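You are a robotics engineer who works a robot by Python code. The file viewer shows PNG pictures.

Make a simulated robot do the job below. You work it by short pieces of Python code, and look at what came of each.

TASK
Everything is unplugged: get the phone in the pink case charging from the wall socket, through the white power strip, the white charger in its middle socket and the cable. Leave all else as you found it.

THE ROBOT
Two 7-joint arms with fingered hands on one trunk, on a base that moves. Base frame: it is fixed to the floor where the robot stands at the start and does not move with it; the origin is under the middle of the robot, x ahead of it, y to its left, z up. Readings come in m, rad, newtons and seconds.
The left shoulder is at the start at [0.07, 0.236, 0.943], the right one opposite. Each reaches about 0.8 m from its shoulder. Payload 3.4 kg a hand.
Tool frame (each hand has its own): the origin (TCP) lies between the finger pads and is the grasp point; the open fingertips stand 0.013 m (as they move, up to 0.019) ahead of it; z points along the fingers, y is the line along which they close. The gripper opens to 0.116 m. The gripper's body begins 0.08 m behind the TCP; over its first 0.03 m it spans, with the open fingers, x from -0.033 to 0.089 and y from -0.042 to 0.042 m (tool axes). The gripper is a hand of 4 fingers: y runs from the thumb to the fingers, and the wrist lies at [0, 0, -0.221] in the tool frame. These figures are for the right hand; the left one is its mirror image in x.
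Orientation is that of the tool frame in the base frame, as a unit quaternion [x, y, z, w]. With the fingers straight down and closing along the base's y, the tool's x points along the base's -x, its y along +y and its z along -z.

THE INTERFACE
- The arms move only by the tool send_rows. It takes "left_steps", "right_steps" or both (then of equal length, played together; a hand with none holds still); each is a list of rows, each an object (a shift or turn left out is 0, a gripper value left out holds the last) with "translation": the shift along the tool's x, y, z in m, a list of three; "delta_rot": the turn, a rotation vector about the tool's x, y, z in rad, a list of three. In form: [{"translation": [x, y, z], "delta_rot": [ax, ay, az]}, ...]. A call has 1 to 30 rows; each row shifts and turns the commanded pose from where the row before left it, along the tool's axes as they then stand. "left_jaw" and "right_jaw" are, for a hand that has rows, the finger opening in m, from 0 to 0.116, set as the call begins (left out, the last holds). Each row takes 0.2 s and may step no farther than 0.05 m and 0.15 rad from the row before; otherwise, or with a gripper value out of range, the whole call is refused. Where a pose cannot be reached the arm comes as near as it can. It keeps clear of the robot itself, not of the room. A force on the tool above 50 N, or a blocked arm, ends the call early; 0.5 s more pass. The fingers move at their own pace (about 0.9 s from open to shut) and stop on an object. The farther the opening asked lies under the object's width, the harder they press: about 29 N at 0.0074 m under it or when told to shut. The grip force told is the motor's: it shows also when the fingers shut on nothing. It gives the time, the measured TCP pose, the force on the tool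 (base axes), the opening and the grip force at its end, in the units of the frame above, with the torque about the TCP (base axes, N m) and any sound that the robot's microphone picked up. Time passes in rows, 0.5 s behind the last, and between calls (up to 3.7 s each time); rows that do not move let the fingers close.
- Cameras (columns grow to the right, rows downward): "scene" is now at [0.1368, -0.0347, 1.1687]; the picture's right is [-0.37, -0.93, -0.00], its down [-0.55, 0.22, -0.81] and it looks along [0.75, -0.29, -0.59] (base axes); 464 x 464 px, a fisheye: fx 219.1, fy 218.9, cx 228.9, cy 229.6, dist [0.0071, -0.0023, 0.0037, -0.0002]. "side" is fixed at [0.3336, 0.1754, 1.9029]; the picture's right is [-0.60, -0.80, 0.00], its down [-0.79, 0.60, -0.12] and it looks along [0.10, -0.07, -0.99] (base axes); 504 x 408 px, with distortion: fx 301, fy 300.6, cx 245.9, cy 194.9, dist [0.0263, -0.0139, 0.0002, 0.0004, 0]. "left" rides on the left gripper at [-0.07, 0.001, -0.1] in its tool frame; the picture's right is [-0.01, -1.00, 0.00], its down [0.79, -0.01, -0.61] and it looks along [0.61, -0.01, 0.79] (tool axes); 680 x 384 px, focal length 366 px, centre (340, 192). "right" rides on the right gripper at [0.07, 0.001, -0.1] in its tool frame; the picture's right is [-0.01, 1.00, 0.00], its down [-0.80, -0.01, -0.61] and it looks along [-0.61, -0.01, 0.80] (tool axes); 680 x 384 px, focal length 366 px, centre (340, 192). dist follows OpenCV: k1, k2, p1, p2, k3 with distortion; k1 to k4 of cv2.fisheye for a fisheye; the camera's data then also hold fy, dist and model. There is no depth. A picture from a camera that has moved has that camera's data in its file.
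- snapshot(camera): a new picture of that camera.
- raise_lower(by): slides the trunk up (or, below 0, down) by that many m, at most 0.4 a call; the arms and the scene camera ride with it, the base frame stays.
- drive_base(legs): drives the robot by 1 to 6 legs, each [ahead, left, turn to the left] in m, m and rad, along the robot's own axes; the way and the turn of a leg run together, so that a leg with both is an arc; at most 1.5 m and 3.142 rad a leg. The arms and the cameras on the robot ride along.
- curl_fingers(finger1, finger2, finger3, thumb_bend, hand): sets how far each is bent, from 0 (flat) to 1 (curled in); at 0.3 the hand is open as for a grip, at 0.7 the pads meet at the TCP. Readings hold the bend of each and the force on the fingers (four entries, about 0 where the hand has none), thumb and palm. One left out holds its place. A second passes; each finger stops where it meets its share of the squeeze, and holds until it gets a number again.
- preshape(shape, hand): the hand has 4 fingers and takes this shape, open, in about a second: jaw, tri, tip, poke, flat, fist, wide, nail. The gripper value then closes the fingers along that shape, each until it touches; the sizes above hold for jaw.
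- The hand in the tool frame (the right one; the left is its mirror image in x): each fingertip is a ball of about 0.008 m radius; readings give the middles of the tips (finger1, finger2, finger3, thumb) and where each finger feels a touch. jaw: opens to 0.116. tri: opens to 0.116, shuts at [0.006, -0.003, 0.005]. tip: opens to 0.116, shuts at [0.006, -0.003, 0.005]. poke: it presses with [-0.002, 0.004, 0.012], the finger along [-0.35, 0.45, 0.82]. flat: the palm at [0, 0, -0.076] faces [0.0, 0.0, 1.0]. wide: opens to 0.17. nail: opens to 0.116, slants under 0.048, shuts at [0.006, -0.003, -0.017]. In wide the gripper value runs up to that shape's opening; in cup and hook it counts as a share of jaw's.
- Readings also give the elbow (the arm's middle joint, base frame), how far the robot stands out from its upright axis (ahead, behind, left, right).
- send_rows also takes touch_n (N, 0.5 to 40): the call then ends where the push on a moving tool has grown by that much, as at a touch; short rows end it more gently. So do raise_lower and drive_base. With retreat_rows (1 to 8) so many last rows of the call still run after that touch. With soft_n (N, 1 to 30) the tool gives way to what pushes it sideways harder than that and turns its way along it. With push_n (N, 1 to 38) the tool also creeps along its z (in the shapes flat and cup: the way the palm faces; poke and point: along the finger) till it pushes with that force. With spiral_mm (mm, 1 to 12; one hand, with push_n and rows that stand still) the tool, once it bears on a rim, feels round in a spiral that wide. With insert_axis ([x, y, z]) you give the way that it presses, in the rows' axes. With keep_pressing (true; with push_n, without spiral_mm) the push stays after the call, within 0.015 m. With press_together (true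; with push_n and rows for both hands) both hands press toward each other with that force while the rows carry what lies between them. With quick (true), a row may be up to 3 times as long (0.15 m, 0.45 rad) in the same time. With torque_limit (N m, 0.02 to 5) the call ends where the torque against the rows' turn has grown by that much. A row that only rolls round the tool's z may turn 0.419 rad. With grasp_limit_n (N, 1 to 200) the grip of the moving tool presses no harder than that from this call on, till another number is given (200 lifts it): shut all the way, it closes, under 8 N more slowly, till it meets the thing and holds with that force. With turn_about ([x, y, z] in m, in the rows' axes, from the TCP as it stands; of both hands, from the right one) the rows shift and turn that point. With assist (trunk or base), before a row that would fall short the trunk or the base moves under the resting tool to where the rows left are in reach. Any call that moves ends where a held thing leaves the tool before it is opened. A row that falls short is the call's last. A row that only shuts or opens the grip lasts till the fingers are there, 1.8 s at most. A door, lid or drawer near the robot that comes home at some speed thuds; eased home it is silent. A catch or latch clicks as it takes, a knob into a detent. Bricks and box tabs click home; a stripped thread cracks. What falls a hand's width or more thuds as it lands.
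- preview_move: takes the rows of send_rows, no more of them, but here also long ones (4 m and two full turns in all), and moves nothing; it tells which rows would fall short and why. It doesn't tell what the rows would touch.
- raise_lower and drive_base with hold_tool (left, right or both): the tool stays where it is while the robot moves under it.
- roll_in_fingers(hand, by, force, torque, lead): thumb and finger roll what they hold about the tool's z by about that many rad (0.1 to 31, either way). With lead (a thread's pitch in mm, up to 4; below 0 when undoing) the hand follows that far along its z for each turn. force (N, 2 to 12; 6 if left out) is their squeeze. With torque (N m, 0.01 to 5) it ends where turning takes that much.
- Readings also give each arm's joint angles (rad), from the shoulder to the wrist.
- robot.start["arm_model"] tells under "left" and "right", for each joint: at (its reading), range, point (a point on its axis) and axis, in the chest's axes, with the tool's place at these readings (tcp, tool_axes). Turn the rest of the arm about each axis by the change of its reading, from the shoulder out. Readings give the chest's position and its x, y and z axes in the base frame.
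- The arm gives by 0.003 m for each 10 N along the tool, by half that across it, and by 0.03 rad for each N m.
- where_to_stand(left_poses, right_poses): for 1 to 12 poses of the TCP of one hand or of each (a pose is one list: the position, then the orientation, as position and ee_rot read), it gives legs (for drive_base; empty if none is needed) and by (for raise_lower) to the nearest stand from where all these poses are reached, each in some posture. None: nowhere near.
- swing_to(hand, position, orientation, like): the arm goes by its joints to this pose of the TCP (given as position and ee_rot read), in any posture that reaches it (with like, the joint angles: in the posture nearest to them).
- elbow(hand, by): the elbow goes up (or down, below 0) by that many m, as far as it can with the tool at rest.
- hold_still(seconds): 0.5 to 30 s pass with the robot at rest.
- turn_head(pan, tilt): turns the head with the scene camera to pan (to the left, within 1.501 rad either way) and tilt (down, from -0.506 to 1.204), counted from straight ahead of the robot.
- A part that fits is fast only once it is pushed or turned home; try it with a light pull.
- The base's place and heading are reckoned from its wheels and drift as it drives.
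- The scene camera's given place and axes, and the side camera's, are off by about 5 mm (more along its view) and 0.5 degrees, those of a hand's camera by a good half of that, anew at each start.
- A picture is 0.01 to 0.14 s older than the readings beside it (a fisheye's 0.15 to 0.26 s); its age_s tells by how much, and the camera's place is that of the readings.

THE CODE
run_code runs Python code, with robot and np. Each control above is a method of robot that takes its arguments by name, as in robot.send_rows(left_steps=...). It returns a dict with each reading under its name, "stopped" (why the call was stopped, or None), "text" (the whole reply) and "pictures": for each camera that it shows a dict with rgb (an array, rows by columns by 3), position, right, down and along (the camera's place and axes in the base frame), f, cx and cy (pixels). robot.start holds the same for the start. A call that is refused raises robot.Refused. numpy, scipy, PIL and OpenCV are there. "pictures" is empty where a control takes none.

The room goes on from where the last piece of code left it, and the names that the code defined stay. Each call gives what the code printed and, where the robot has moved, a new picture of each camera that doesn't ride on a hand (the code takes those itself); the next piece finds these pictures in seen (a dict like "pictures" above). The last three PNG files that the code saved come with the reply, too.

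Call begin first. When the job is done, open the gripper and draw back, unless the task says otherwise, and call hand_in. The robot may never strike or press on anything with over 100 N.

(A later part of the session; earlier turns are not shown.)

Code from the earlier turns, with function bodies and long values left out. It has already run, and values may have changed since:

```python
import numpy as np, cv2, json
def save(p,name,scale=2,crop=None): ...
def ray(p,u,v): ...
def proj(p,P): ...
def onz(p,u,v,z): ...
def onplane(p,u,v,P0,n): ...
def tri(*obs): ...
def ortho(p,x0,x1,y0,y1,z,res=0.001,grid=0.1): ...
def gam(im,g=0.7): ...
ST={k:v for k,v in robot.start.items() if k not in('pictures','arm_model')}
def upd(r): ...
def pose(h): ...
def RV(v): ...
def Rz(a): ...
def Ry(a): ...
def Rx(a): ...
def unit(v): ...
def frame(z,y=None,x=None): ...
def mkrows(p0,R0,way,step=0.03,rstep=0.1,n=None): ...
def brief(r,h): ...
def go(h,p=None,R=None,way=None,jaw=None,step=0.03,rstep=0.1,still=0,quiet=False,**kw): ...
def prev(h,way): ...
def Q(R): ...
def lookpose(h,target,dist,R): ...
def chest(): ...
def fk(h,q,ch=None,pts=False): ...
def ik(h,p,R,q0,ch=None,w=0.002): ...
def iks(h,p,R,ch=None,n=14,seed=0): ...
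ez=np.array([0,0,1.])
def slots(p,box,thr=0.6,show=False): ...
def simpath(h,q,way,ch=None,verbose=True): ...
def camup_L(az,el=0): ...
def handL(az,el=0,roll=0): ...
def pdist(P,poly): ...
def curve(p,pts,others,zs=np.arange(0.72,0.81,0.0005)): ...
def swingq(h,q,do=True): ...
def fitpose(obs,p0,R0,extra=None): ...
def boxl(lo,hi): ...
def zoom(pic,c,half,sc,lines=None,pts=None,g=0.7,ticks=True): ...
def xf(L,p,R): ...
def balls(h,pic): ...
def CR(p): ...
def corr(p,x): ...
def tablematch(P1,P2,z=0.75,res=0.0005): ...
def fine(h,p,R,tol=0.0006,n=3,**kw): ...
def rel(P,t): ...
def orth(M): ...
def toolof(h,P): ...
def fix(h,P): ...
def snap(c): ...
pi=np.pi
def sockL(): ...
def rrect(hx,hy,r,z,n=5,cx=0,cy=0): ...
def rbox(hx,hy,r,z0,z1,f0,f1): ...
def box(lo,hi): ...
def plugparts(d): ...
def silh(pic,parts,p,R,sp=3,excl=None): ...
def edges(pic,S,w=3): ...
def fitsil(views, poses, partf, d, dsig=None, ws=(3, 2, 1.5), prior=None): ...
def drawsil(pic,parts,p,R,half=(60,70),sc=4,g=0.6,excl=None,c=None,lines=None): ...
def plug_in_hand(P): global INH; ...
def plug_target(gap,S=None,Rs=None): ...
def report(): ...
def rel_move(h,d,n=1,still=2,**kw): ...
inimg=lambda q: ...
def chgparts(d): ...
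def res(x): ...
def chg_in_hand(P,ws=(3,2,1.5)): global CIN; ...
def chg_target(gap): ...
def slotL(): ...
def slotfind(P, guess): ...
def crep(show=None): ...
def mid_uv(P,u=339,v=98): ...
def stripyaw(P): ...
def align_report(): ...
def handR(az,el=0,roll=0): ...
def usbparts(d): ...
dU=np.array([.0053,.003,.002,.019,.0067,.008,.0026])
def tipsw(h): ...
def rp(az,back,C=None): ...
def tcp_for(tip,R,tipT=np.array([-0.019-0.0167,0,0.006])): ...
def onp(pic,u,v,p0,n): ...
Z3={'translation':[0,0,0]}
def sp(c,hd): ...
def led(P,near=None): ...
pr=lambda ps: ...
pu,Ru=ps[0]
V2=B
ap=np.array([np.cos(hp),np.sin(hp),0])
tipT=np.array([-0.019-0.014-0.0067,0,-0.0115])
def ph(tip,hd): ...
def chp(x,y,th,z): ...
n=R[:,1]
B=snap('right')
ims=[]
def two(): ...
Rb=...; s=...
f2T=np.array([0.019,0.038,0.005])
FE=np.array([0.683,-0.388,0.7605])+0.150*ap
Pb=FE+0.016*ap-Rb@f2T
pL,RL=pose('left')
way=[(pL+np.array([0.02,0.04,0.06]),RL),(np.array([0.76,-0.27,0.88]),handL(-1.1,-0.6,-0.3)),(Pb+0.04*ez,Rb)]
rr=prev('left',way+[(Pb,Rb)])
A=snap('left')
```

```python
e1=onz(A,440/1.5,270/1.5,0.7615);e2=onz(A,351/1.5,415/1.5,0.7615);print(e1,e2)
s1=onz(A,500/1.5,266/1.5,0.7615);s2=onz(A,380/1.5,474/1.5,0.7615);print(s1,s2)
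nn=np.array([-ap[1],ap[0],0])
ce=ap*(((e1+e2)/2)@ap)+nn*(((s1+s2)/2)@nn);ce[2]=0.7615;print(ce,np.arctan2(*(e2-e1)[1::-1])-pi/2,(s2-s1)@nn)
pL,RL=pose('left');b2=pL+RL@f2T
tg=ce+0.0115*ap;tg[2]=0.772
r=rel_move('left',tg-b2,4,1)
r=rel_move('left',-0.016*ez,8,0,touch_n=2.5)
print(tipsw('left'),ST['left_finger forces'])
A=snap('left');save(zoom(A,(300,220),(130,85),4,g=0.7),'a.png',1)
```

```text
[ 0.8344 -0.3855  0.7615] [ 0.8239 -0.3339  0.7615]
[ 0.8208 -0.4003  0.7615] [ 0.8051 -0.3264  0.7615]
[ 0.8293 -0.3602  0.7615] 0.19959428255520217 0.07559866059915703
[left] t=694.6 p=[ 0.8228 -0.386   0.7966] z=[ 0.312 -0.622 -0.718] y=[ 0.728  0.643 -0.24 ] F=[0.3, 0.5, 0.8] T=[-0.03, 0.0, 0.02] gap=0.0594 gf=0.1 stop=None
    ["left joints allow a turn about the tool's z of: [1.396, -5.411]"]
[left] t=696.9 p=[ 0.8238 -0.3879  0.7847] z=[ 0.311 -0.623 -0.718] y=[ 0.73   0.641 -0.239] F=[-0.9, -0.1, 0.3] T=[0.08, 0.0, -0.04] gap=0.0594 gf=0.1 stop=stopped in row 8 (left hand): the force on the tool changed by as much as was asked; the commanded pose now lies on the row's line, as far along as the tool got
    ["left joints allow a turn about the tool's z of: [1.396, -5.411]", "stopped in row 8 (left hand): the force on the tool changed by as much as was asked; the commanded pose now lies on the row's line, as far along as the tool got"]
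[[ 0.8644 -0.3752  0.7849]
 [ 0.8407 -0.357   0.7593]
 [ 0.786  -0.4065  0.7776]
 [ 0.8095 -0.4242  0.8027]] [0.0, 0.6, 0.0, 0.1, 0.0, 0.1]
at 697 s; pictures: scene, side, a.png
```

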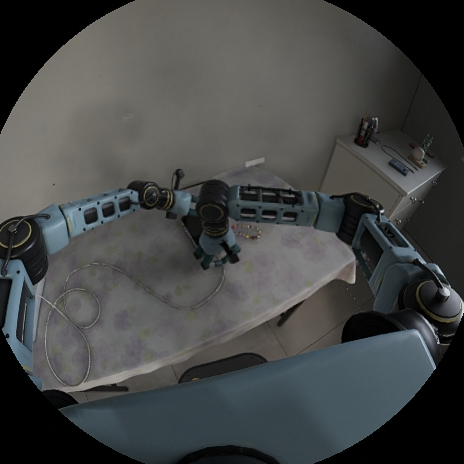

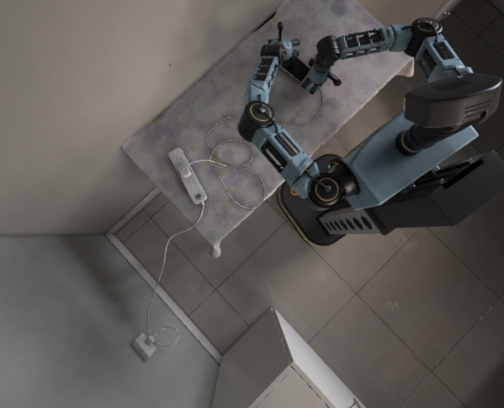

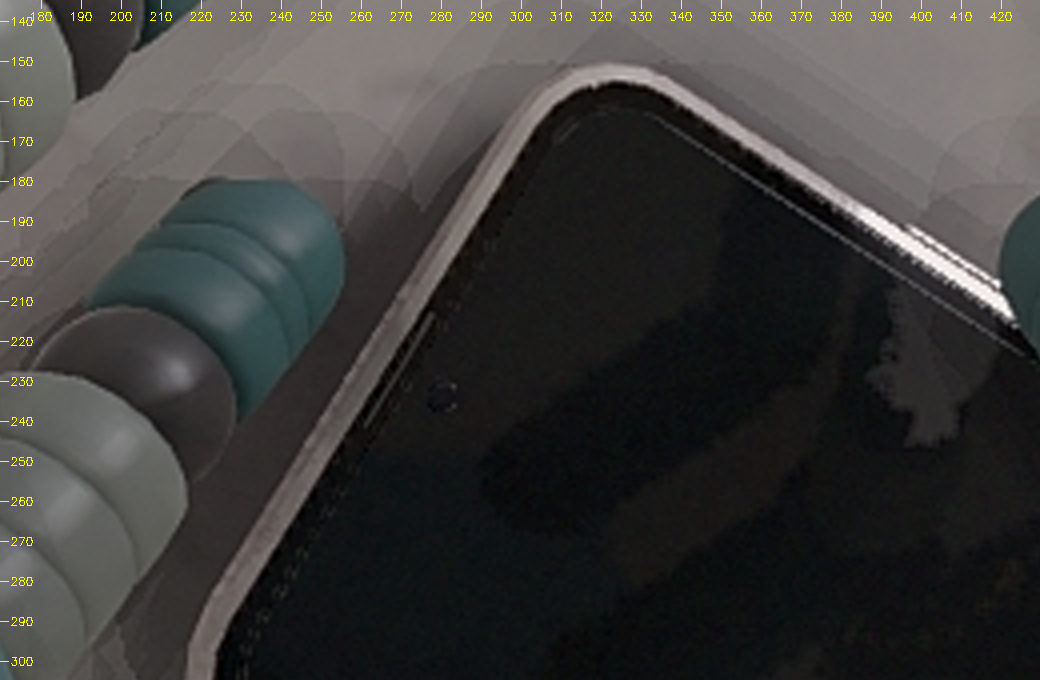

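```python
r=rel_move('left',0.0005*ez,1,0)
r=rel_move('left',-0.0053*ap+0.0012*nn,3,3)
A=snap('left');B=snap('right')
save(np.hstack([zoom(A,(260,215),(45,40),6,g=0.7),zoom(B,(340,280),(40,24),10,g=0.8)]),'a.png',1)
```

```text
[left] t=697.4 p=[ 0.8249 -0.3872  0.7859] z=[ 0.311 -0.624 -0.717] y=[ 0.73   0.64  -0.241] F=[-0.5, -0.2, 2.1] T=[0.03, -0.03, -0.02] gap=0.0601 gf=0.1 stop=None
    ["left joints allow a turn about the tool's z of: [1.396, -5.411]"]
[left] t=698.6 p=[ 0.818  -0.3876  0.7857] z=[ 0.311 -0.624 -0.717] y=[ 0.73   0.64  -0.241] F=[0.2, 0.6, -0.2] T=[-0.02, 0.03, 0.0] gap=0.0601 gf=0.1 stop=None
    ["left joints allow a turn about the tool's z of: [1.571, -5.585]"]
at 699 s; pictures: scene, side, a.png
```

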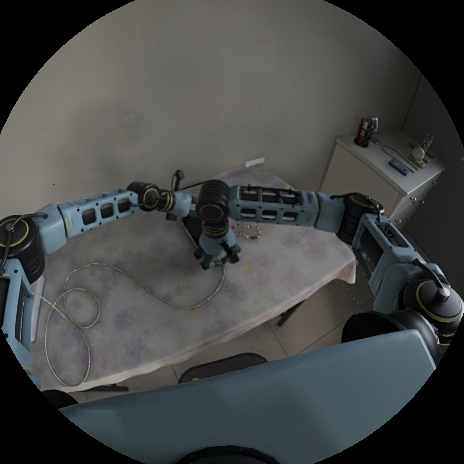

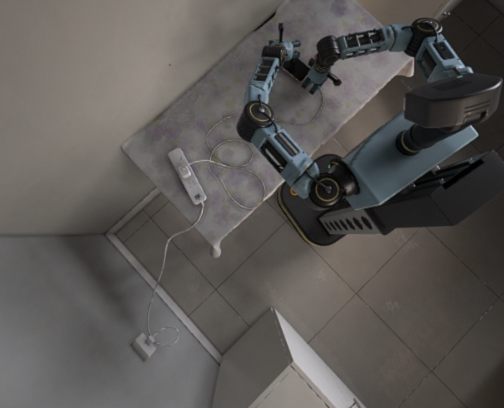

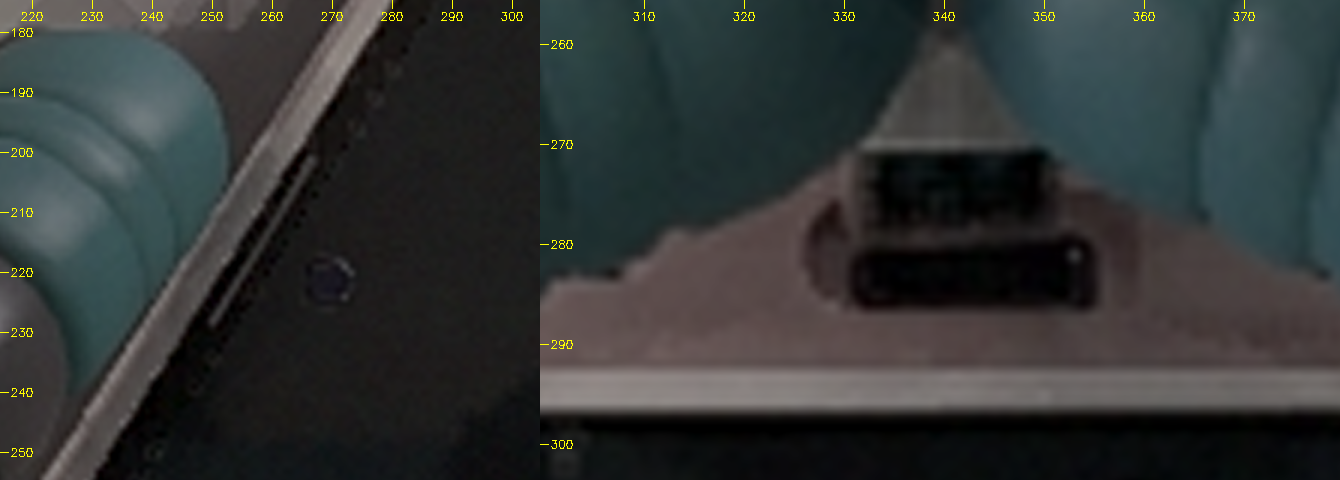

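```python
r=rel_move('right',0.0009*n,1,3)
B=snap('right');im1=zoom(B,(340,280),(40,24),10,g=0.7)
r=rel_move('right',0.008*ap,16,2,touch_n=5);print(ST['right_mean force'],ST['left_force'],ST['left_finger forces'])
B=snap('right');save(np.hstack([im1,zoom(B,(340,280),(40,24),10,g=0.7)]),'a.png',1)
```

```text
[right] t=699.5 p=[ 0.6396 -0.3954  0.7483] z=[-0.03  -0.003 -1.   ] y=[-0.189  0.982  0.003] F=[-0.6, 0.0, -0.9] T=[-0.04, -0.01, 0.0] gap=0.0001 gf=29.0 stop=None
    ["right joints allow a turn about the tool's z of: [3.84, -2.443]"]
[right] t=703.5 p=[ 0.6457 -0.3941  0.7463] z=[-0.032 -0.001 -0.999] y=[-0.193  0.981  0.005] F=[-3.8, -1.6, -0.4] T=[0.01, 0.02, -0.03] gap=0.0001 gf=28.7 stop=stopped in row 18 (right hand): the force on the tool changed by as much as was asked; the commanded pose now lies on the row's line, as far along as the tool got
    ["right joints allow a turn about the tool's z of: [3.84, -2.269]", "stopped in row 18 (right hand): the force on the tool changed by as much as was asked; the commanded pose now lies on the row's line, as far along as the tool got"]
[-5.39, -1.26, -1.61] [4.2, 1.2, -0.8] [0.0, 3.8, 0.0, 0.0, 0.0, 0.0]
at 704 s; pictures: scene, side, a.png
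```

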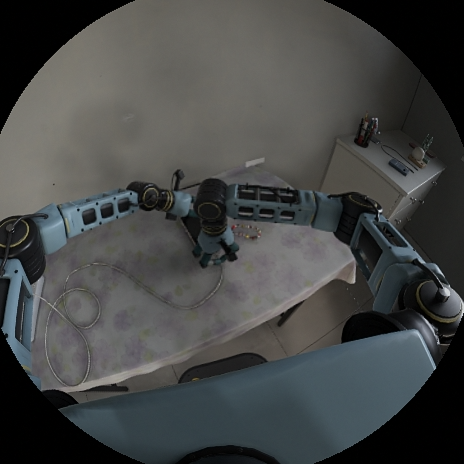

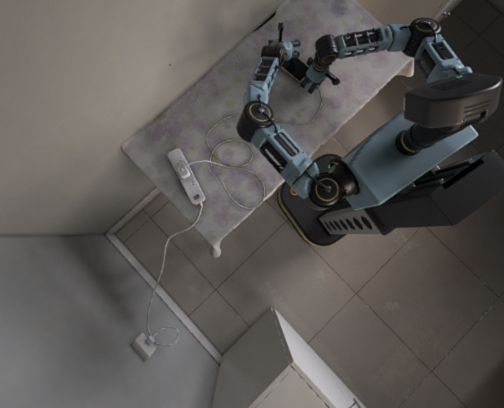

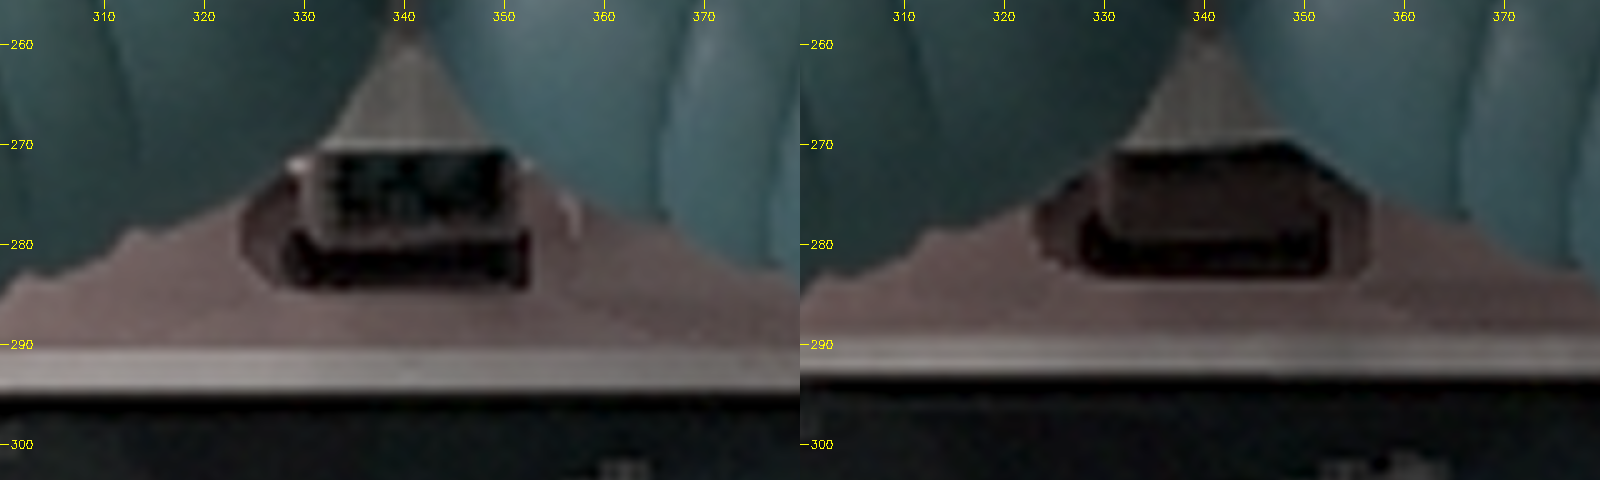

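```python
r=rel_move('right',0.010*ap,12,2,touch_n=8);print(ST['right_mean force'],ST['left_force'],ST['left_finger forces'],ST['right_finger forces'])
A=snap('left');B=snap('right')
save(np.hstack([zoom(A,(260,215),(60,50),5,g=0.7),zoom(B,(340,255),(50,50),5,g=0.7)]),'c.png',1);save(zoom(B,(340,275),(40,24),12,g=0.6),'a.png',1)
```

```text
[right] t=706.2 p=[ 0.6478 -0.3935  0.7461] z=[-0.026 -0.002 -1.   ] y=[-0.191  0.982  0.002] F=[-6.7, -2.2, 1.3] T=[0.03, -0.09, 0.03] gap=0.0001 gf=29.2 stop=stopped in row 11 (right hand): the force on the tool changed by as much as was asked; the commanded pose now lies on the row's line, as far along as the tool got
    ["right joints allow a turn about the tool's z of: [3.84, -2.269]", "stopped in row 11 (right hand): the force on the tool changed by as much as was asked; the commanded pose now lies on the row's line, as far along as the tool got"]
[-5.39, -1.26, -1.61] [8.2, 1.0, 0.0] [0.0, 7.8, 0.1, 0.0, 0.0, 0.0] [0.0, 26.9, 24.4, 0.0, 0.1, 0.1]
at 706 s; pictures: scene, side, c.png, a.png
```

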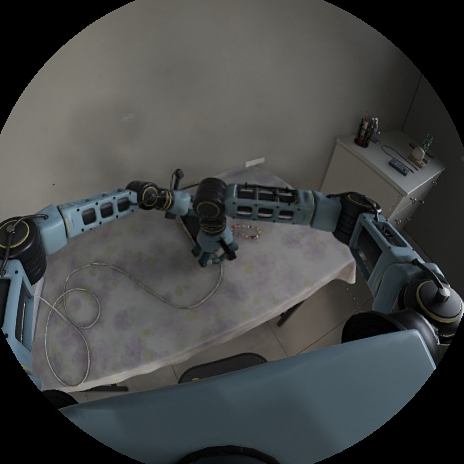

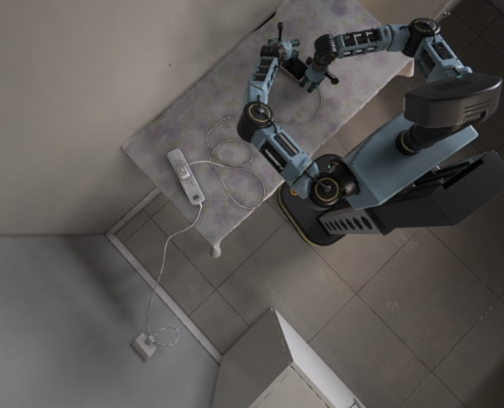

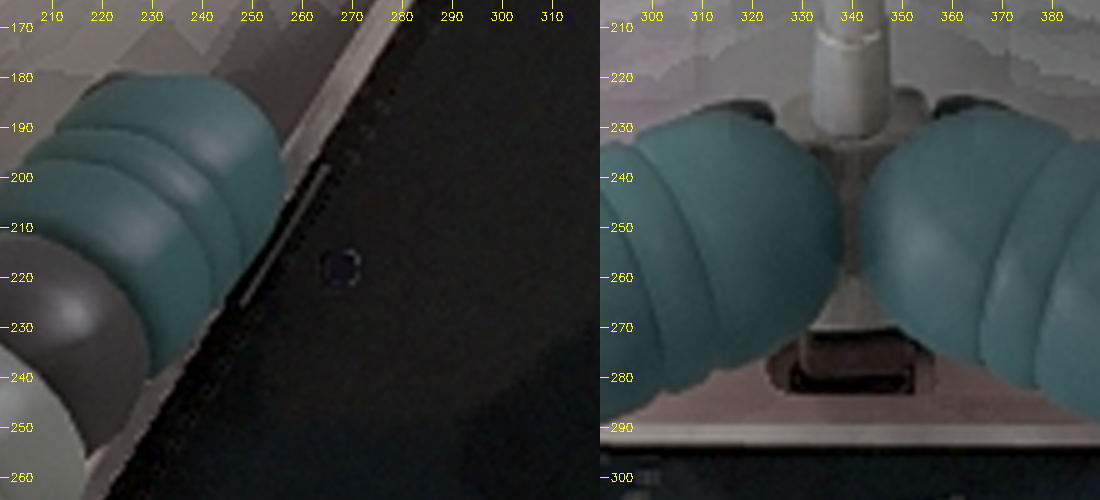

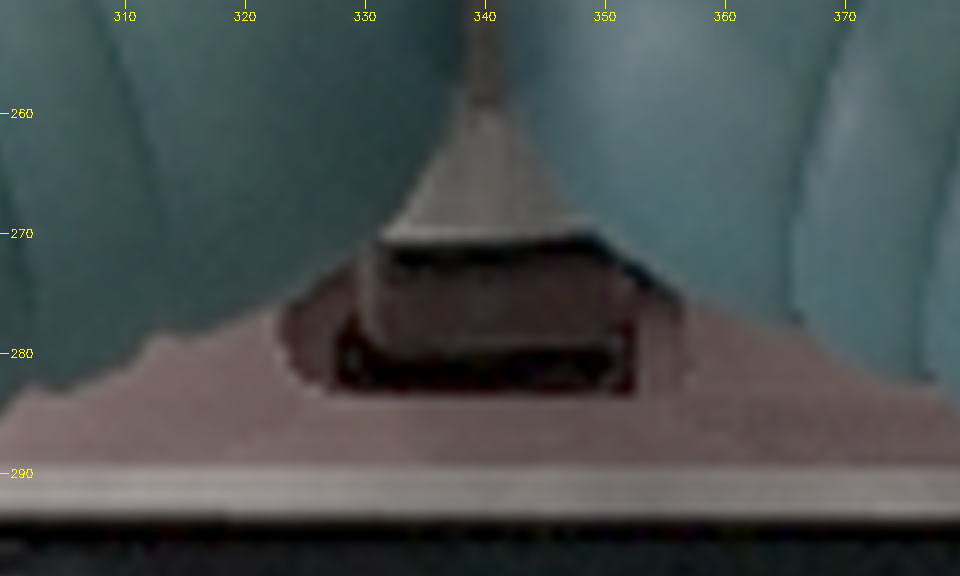

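```python
def zb():
    B=snap('right');return zoom(B,(340,278),(30,20),9,g=0.6)
r=rel_move('right',-0.009*ap,4,3);print(ST['right_mean force'],ST['left_finger forces']);i1=zb()
r=rel_move('right',0.0014*ez,1,3);i2=zb()
r=rel_move('right',0.010*ap,14,2,touch_n=5);print(ST['right_force'],ST['left_finger forces']);i3=zb()
save(np.hstack([i1,i2,i3]),'a.png',1)
```

```text
[right] t=708.2 p=[ 0.6401 -0.3956  0.7469] z=[-0.032 -0.001 -0.999] y=[-0.189  0.982  0.005] F=[0.1, 0.8, -1.5] T=[0.02, 0.02, -0.02] gap=0.0001 gf=29.2 stop=None
    ["right joints allow a turn about the tool's z of: [3.84, -2.443]"]
[-0.87, -0.2, -0.89] [0.0, 0.1, 0.0, 0.0, 0.0, 0.0]
[right] t=709.1 p=[ 0.6417 -0.3963  0.7468] z=[-0.032 -0.001 -0.999] y=[-0.189  0.982  0.005] F=[-1.0, -0.8, -2.2] T=[-0.02, 0.04, 0.02] gap=0.0001 gf=28.5 stop=None
    ["right joints allow a turn about the tool's z of: [3.84, -2.443]"]
[right] t=713.1 p=[ 0.6499 -0.3921  0.7463] z=[-0.032 -0.001 -0.999] y=[-0.189  0.982  0.005] F=[-3.5, -0.7, -0.2] T=[-0.01, -0.01, 0.02] gap=0.0001 gf=28.8 stop=stopped in row 16 (right hand): the force on the tool changed by as much as was asked; the commanded pose now lies on the row's line, as far along as the tool got
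    ["right joints allow a turn about the tool's z of: [3.84, -2.269]", "stopped in row 16 (right hand): the force on the tool changed by as much as was asked; the commanded pose now lies on the row's line, as far along as the tool got"]
[-3.5, -0.7, -0.2] [0.1, 4.2, 0.0, 0.0, 0.0, 0.0]
at 713 s; pictures: scene, side, a.png
```

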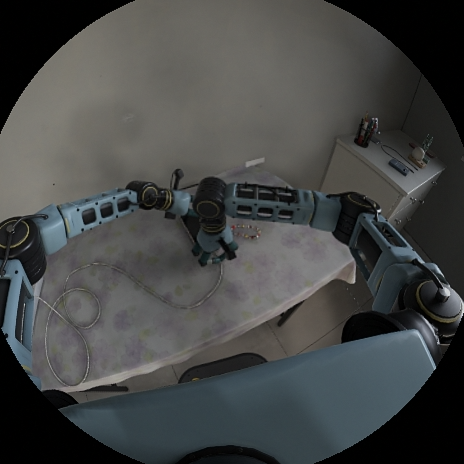

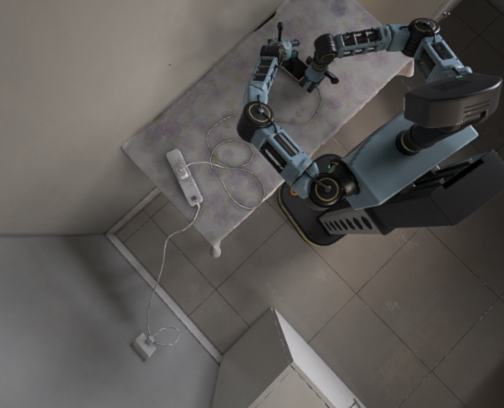

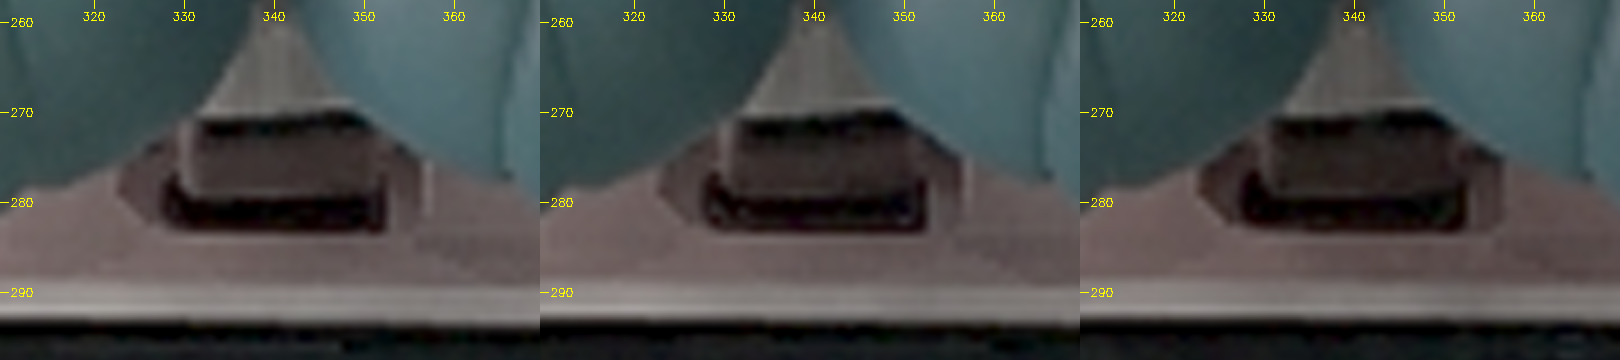

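```python
r=rel_move('right',-0.0008*ez,1,2)
r=rel_move('right',0.022*ap,22,2,touch_n=18);print(ST['left_force'],ST['left_finger forces'],ST['right_finger forces'])
A=snap('left');B=snap('right')
save(np.hstack([zoom(A,(260,215),(60,50),5,g=0.7),zoom(B,(340,255),(50,50),5,g=0.7)]),'c.png',1);save(zoom(B,(340,275),(40,24),12,g=0.6),'a.png',1)
```

```text
[right] t=713.9 p=[ 0.6501 -0.3923  0.7459] z=[-0.028 -0.001 -1.   ] y=[-0.191  0.982  0.005] F=[-4.3, -0.1, 0.9] T=[0.01, -0.06, 0.01] gap=0.0001 gf=29.2 stop=None
    ["right joints allow a turn about the tool's z of: [3.84, -2.269]"]
[right] t=718.2 p=[ 0.6607 -0.3916  0.7458] z=[-0.028 -0.005 -1.   ] y=[-0.193  0.981  0.001] F=[-14.8, -2.0, 0.0] T=[0.03, -0.17, 0.06] gap=0.0001 gf=28.9 stop=stopped in row 19 (right hand): the force on the tool changed by as much as was asked; the commanded pose now lies on the row's line, as far along as the tool got
    ["right joints allow a turn about the tool's z of: [4.014, -2.269]", "stopped in row 19 (right hand): the force on the tool changed by as much as was asked; the commanded pose now lies on the row's line, as far along as the tool got"]
[15.5, 1.8, -0.2] [0.0, 15.5, 0.1, 0.1, 0.1, 0.0] [0.0, 28.7, 25.0, 0.0, 0.1, 0.0]
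at 718 s; pictures: scene, side, c.png, a.png
```

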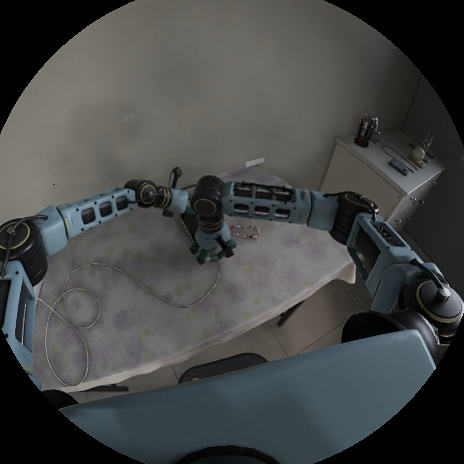

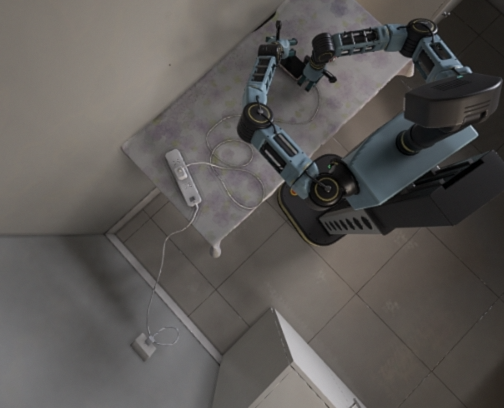

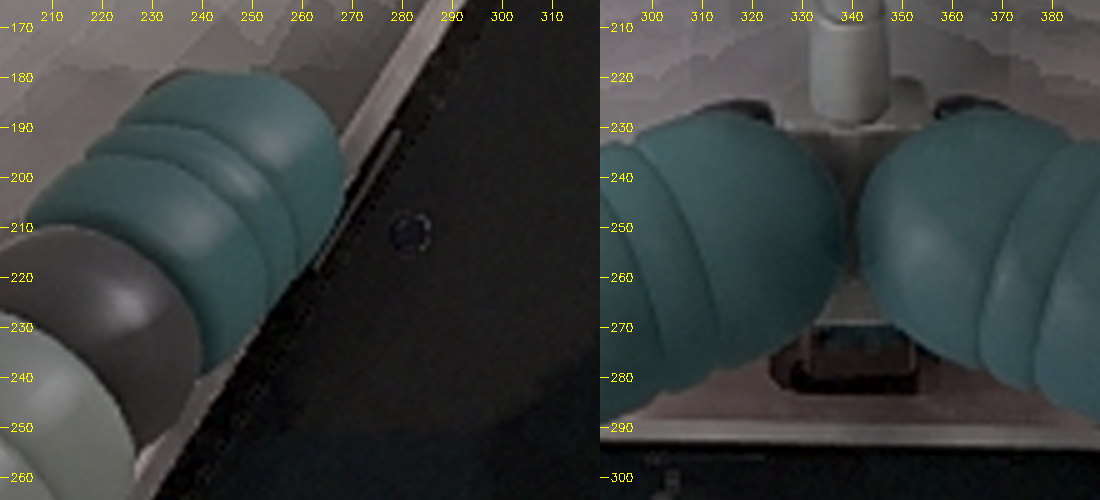

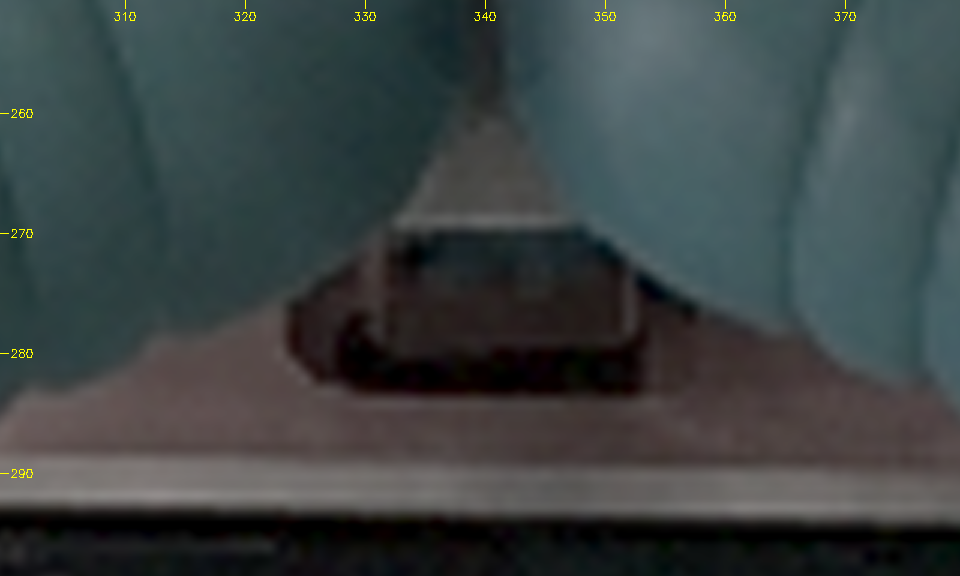

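```python
ims=[]
for dd in (0.012,0.008,0.005,0.005):
    r=rel_move('right',-dd*ap,3,4);print(ST['right_mean force'],ST['left_finger forces'],ST['left_position']);ims.append(zb())
save(np.vstack([np.hstack(ims[:2]),np.hstack(ims[2:])]),'a.png',1)
S=snap('side');save(zoom(S,(190,185),(60,55),5),'c.png',1)
```

```text
[right] t=720.2 p=[ 0.6512 -0.3939  0.7459] z=[-0.028 -0.003 -1.   ] y=[-0.191  0.982  0.003] F=[-0.7, -0.2, -0.5] T=[0.02, 0.03, 0.0] gap=0.0001 gf=28.7 stop=None
    ["right joints allow a turn about the tool's z of: [3.84, -2.269]"]
[-3.94, -0.45, -0.43] [0.0, 0.1, 0.1, 0.1, 0.0, 0.0] [0.8287, -0.3832, 0.7877]
[right] t=721.9 p=[ 0.6423 -0.3934  0.747 ] z=[-0.032 -0.003 -0.999] y=[-0.191  0.982  0.003] F=[0.4, -0.4, -1.1] T=[0.04, 0.06, 0.01] gap=0.0001 gf=28.9 stop=None
    ["right joints allow a turn about the tool's z of: [3.84, -2.443]"]
[-0.12, 0.02, -0.72] [0.0, 0.1, 0.1, 0.0, 0.1, 0.0] [0.829, -0.3831, 0.7878]
[right] t=723.3 p=[ 0.6372 -0.3962  0.7454] z=[-0.028 -0.003 -1.   ] y=[-0.191  0.982  0.003] F=[0.7, -0.2, 2.1] T=[0.0, -0.09, 0.03] gap=0.0001 gf=29.2 stop=None
    ["right joints allow a turn about the tool's z of: [3.84, -2.443]"]
[0.45, -0.03, 1.48] [0.0, 0.0, 0.0, 0.1, 0.0, 0.0] [0.8288, -0.3831, 0.7878]
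[right] t=724.8 p=[ 0.6325 -0.3975  0.7458] z=[-0.032 -0.001 -0.999] y=[-0.189  0.982  0.005] F=[-0.6, 0.9, 0.0] T=[-0.02, -0.02, 0.0] gap=0.0001 gf=28.8 stop=None
    ["right joints allow a turn about the tool's z of: [3.84, -2.443]"]
[-0.08, -0.2, 0.18] [0.0, 0.0, 0.0, 0.1, 0.1, 0.0] [0.8289, -0.3831, 0.7878]
at 725 s; pictures: scene, side, a.png, c.png
```

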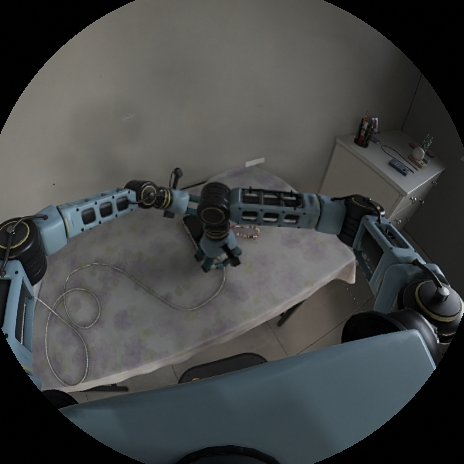

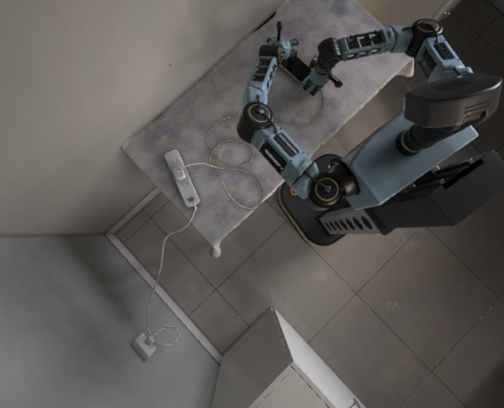

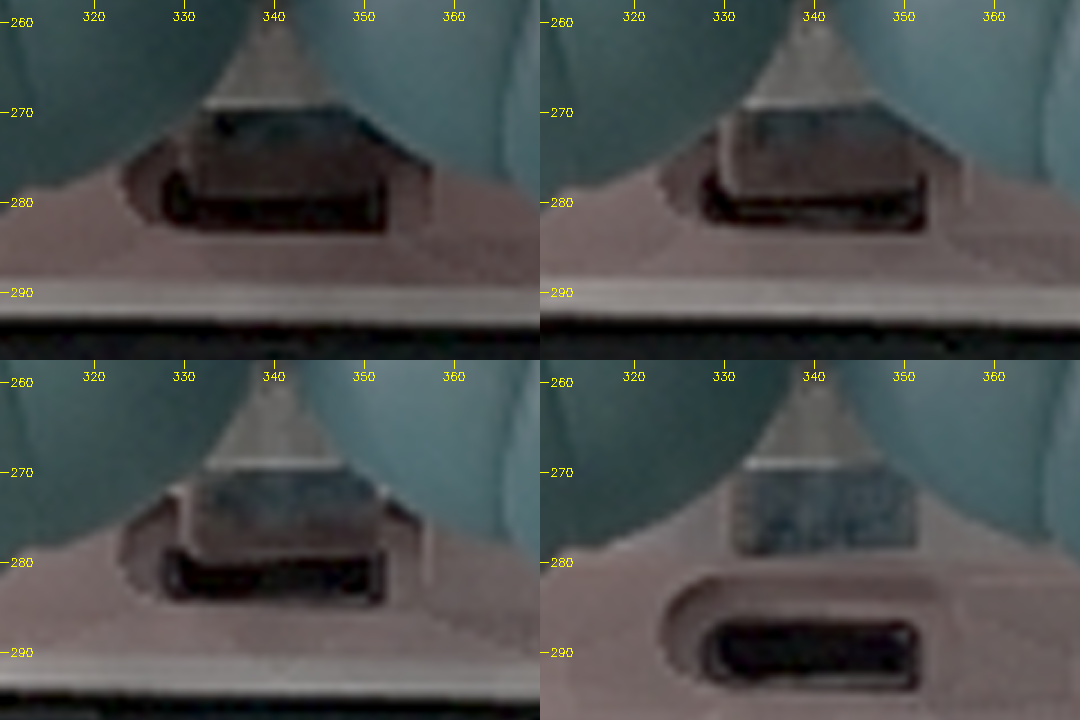

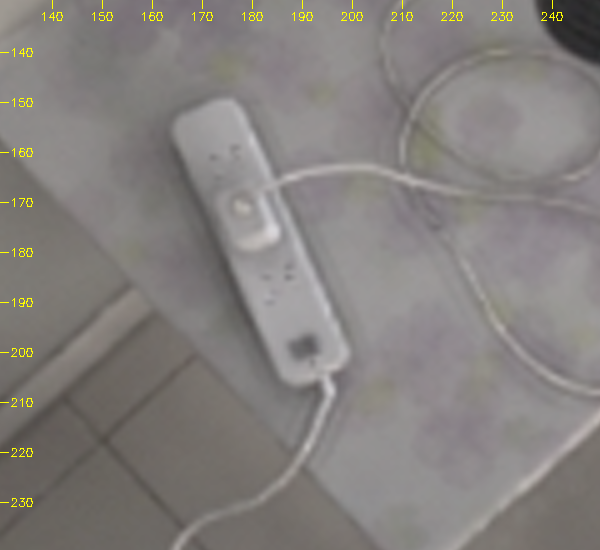

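```python
B=snap('right');A=snap('left')
save(zoom(B,(340,250),(36,48),14,g=0.7),'a.png',1);save(zoom(B,(340,330),(110,54),7,g=0.6),'b.png',1);save(A,'c.png',1.5)
print(ST['left_fingertips'],ST['left_finger_gap'])
```

```text
[[-0.0191, 0.0377, 0.0046], [0.0188, 0.0375, 0.0041], [0.0193, -0.0378, 0.0049], [-0.0193, -0.038, 0.0052]] 0.0594
at 725 s; pictures: a.png, b.png, c.png
```

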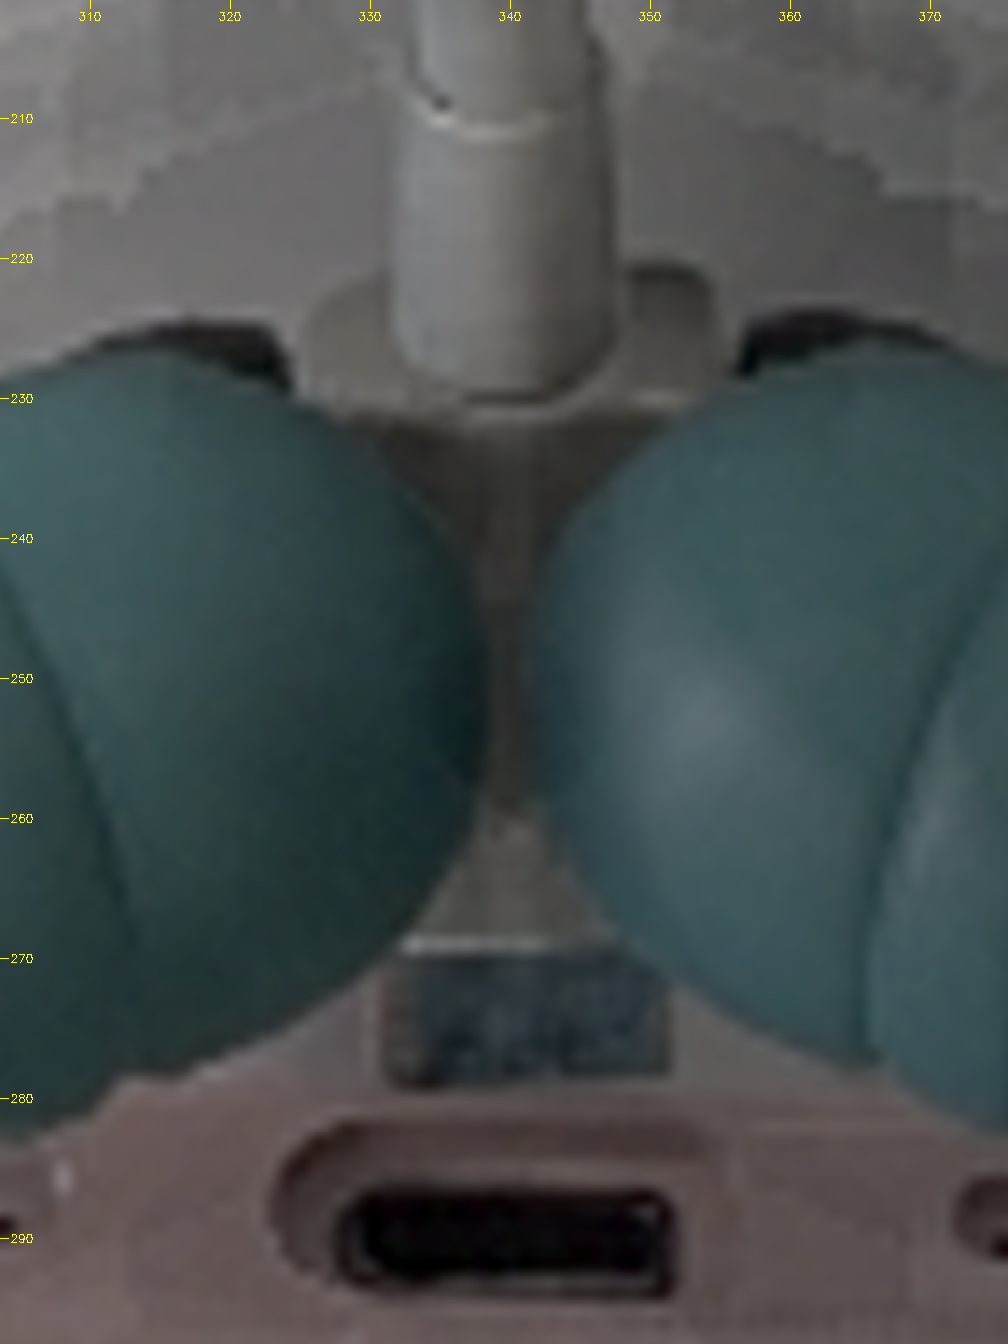

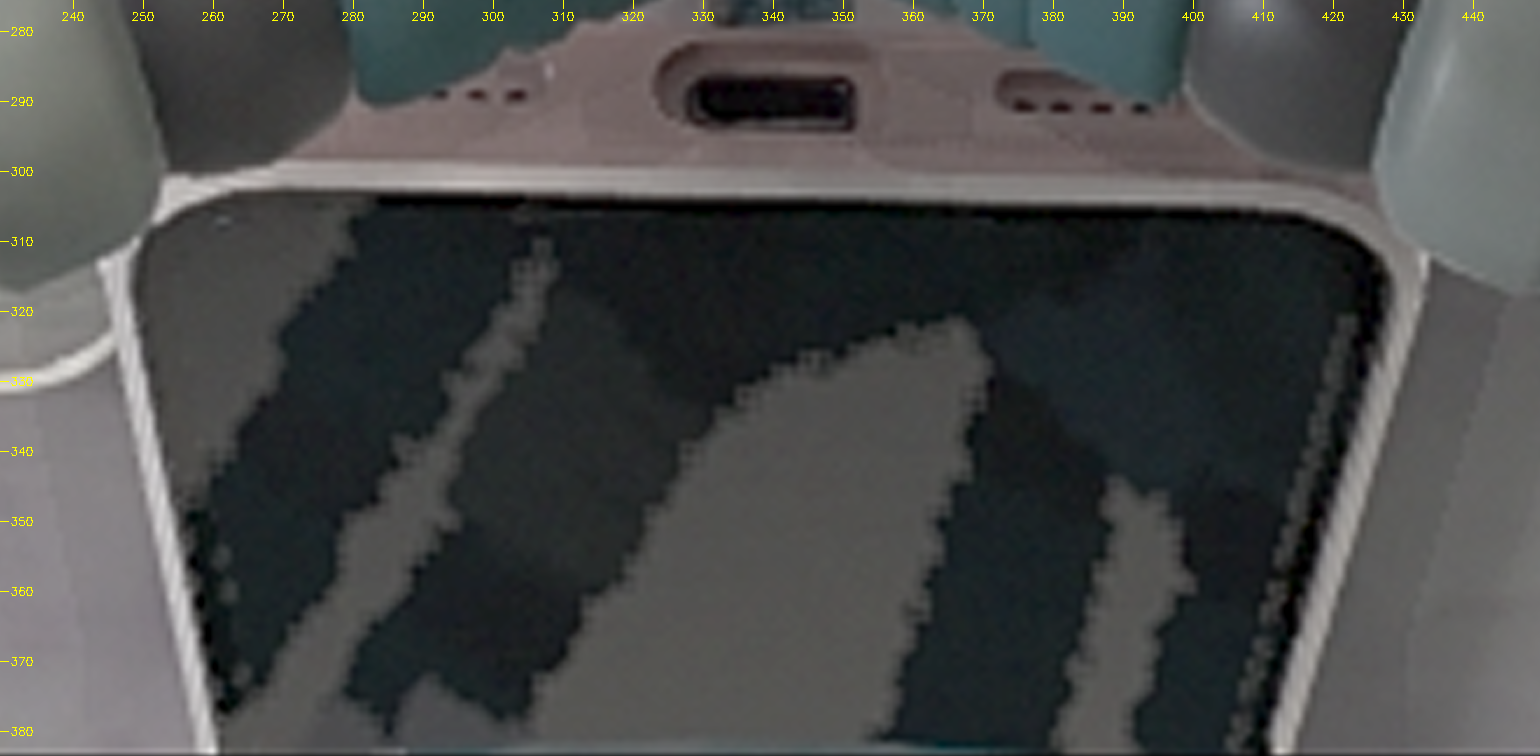

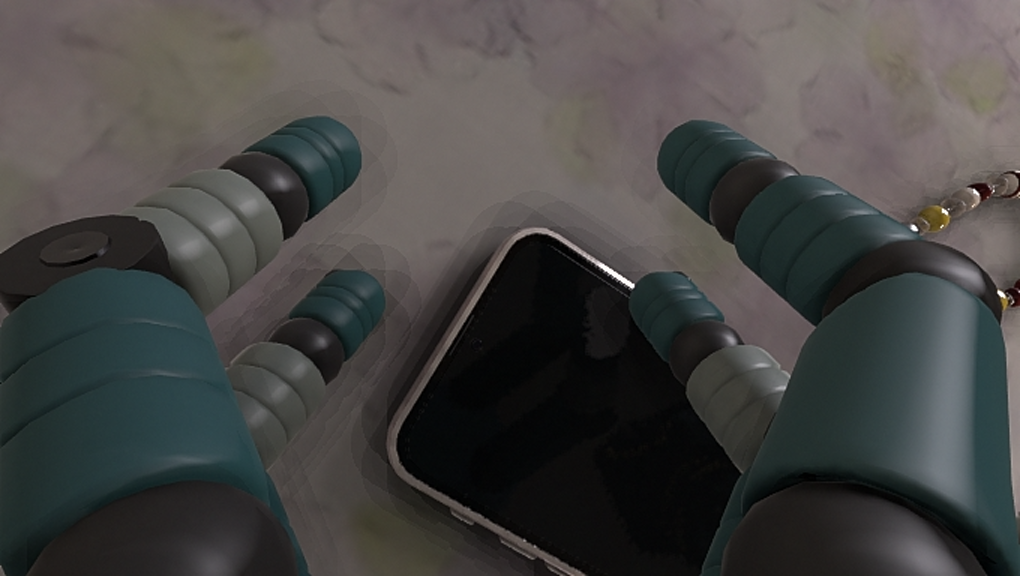

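```python
p,R=B['tool']
def hdg(a,b):return np.arctan2(*(b-a)[1::-1])
l1,l2,r1,r2=[onz(B,*uv,0.7615) for uv in [(248.7,320),(260.5,380),(427.3,320),(411.3,380)]]
print('phone sides',hdg(l1,l2),hdg(r1,r2))
e1,e2=onz(B,275,302.7,0.7615),onz(B,410,305.5,0.7615);print('phone end',hdg(e1,e2)-pi/2)
zz=(p+R@tipT)[2];print(zz)
a,b=onz(B,339.6,215,zz),onz(B,341.3,275,zz);hpl=hdg(a,b);print('plug axis',hpl,np.linalg.norm(b-a))
for u1,u2,dz in [((328,231.3),(352,230.2),0.003),((332,279.1),(351,278.3),0.0012)]:
    a,b=onz(B,*u1,zz+dz),onz(B,*u2,zz+dz);print('plug edge as yaw',hdg(a,b)-pi/2)
    a=onz(B,*u1,zz+dz);b=onplane(B,*u2,a,np.array([np.cos(hpl),np.sin(hpl),0]));print(' roll (+y side up)',(b-a)[2]/np.linalg.norm(b-a))
print('hand heading',np.arctan2(-R[1,0],-R[0,0]))
ps,_=fitsil([(V2,0,None)],[(pu,Ru)],usbparts,dU,ws=(1.5,),prior=pr)
```

```text
phone sides 0.1588750129147028 0.15979676501167386
phone end 0.14760181535743255
0.756330580360027
plug axis 0.20524518392397173 0.028438002208321676
plug edge as yaw 0.24226742177405125
 roll (+y side up) -0.04172386890049362
plug edge as yaw 0.24290627081153793
 roll (+y side up) -0.03289505801113336
hand heading 0.1926877690876055
n [53] med 0.2
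at 725 s; pictures: none, as the robot has not moved
```

```python
hp=0.157;ap=np.array([np.cos(hp),np.sin(hp),0]);nn=np.array([-ap[1],ap[0],0])
def turn_tip(wv,dv=(0,0,0),k=2,still=2,**kw):
    p,R=pose('right');rows=[{'translation':(R.T@np.array(dv)/k).tolist(),'delta_rot':(R.T@np.array(wv)/k).tolist()}]*k+[Z3]*still
    r=upd(robot.send_rows(right_steps=rows,turn_about=tipT.tolist(),**kw));return r
r=turn_tip(0.045*ap-0.048*ez,0.0006*ez-0.0004*nn-0.002*ap);brief(r,'right')
e1=onz(A,495/1.5,250/1.5,0.7615);e2=onz(A,395/1.5,410/1.5,0.7615);s1=onz(A,580/1.5,246/1.5,0.7615);s2=onz(A,430/1.5,497/1.5,0.7615)
ce=ap*(((e1+e2)/2)@ap)+nn*(((s1+s2)/2)@nn);bl=onz(A,235.5,201,0.7595);print(ce,bl,(bl-ce)@ap,(bl-ce)@nn,(s2-s1)@nn)
dl=ce+0.0082*ap+0.001*nn-bl;dl[2]=-0.0008
r=rel_move('left',dl,4,2)
A=snap('left');B=snap('right')
save(np.hstack([zoom(A,(260,215),(48,48),6,g=0.7),zoom(B,(340,260),(48,48),6,g=0.7)]),'c.png',1);save(zoom(B,(340,285),(60,22),12,g=0.6),'a.png',1)
```

```text
[right] t=725.7 p=[ 0.6311 -0.3962  0.747 ] z=[-0.037  0.041 -0.998] y=[-0.143  0.989  0.046] F=[0.5, -0.4, -0.7] T=[0.02, -0.01, -0.04] gap=0.0001 gf=29.3 stop=None
    ["right joints allow a turn about the tool's z of: [3.84, -2.443]"]
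[ 0.8265 -0.3664  0.    ] [ 0.8485 -0.3559  0.7595] 0.023285808399822187 0.006914655909969 0.07574290841013581
[left] t=727.1 p=[ 0.816  -0.3906  0.7873] z=[ 0.325 -0.625 -0.709] y=[ 0.752  0.626 -0.207] F=[-0.2, -0.7, 0.5] T=[0.0, -0.03, 0.02] gap=0.0594 gf=0.1 stop=None
    ["left joints allow a turn about the tool's z of: [1.571, -5.585]"]
at 727 s; pictures: scene, side, c.png, a.png
```

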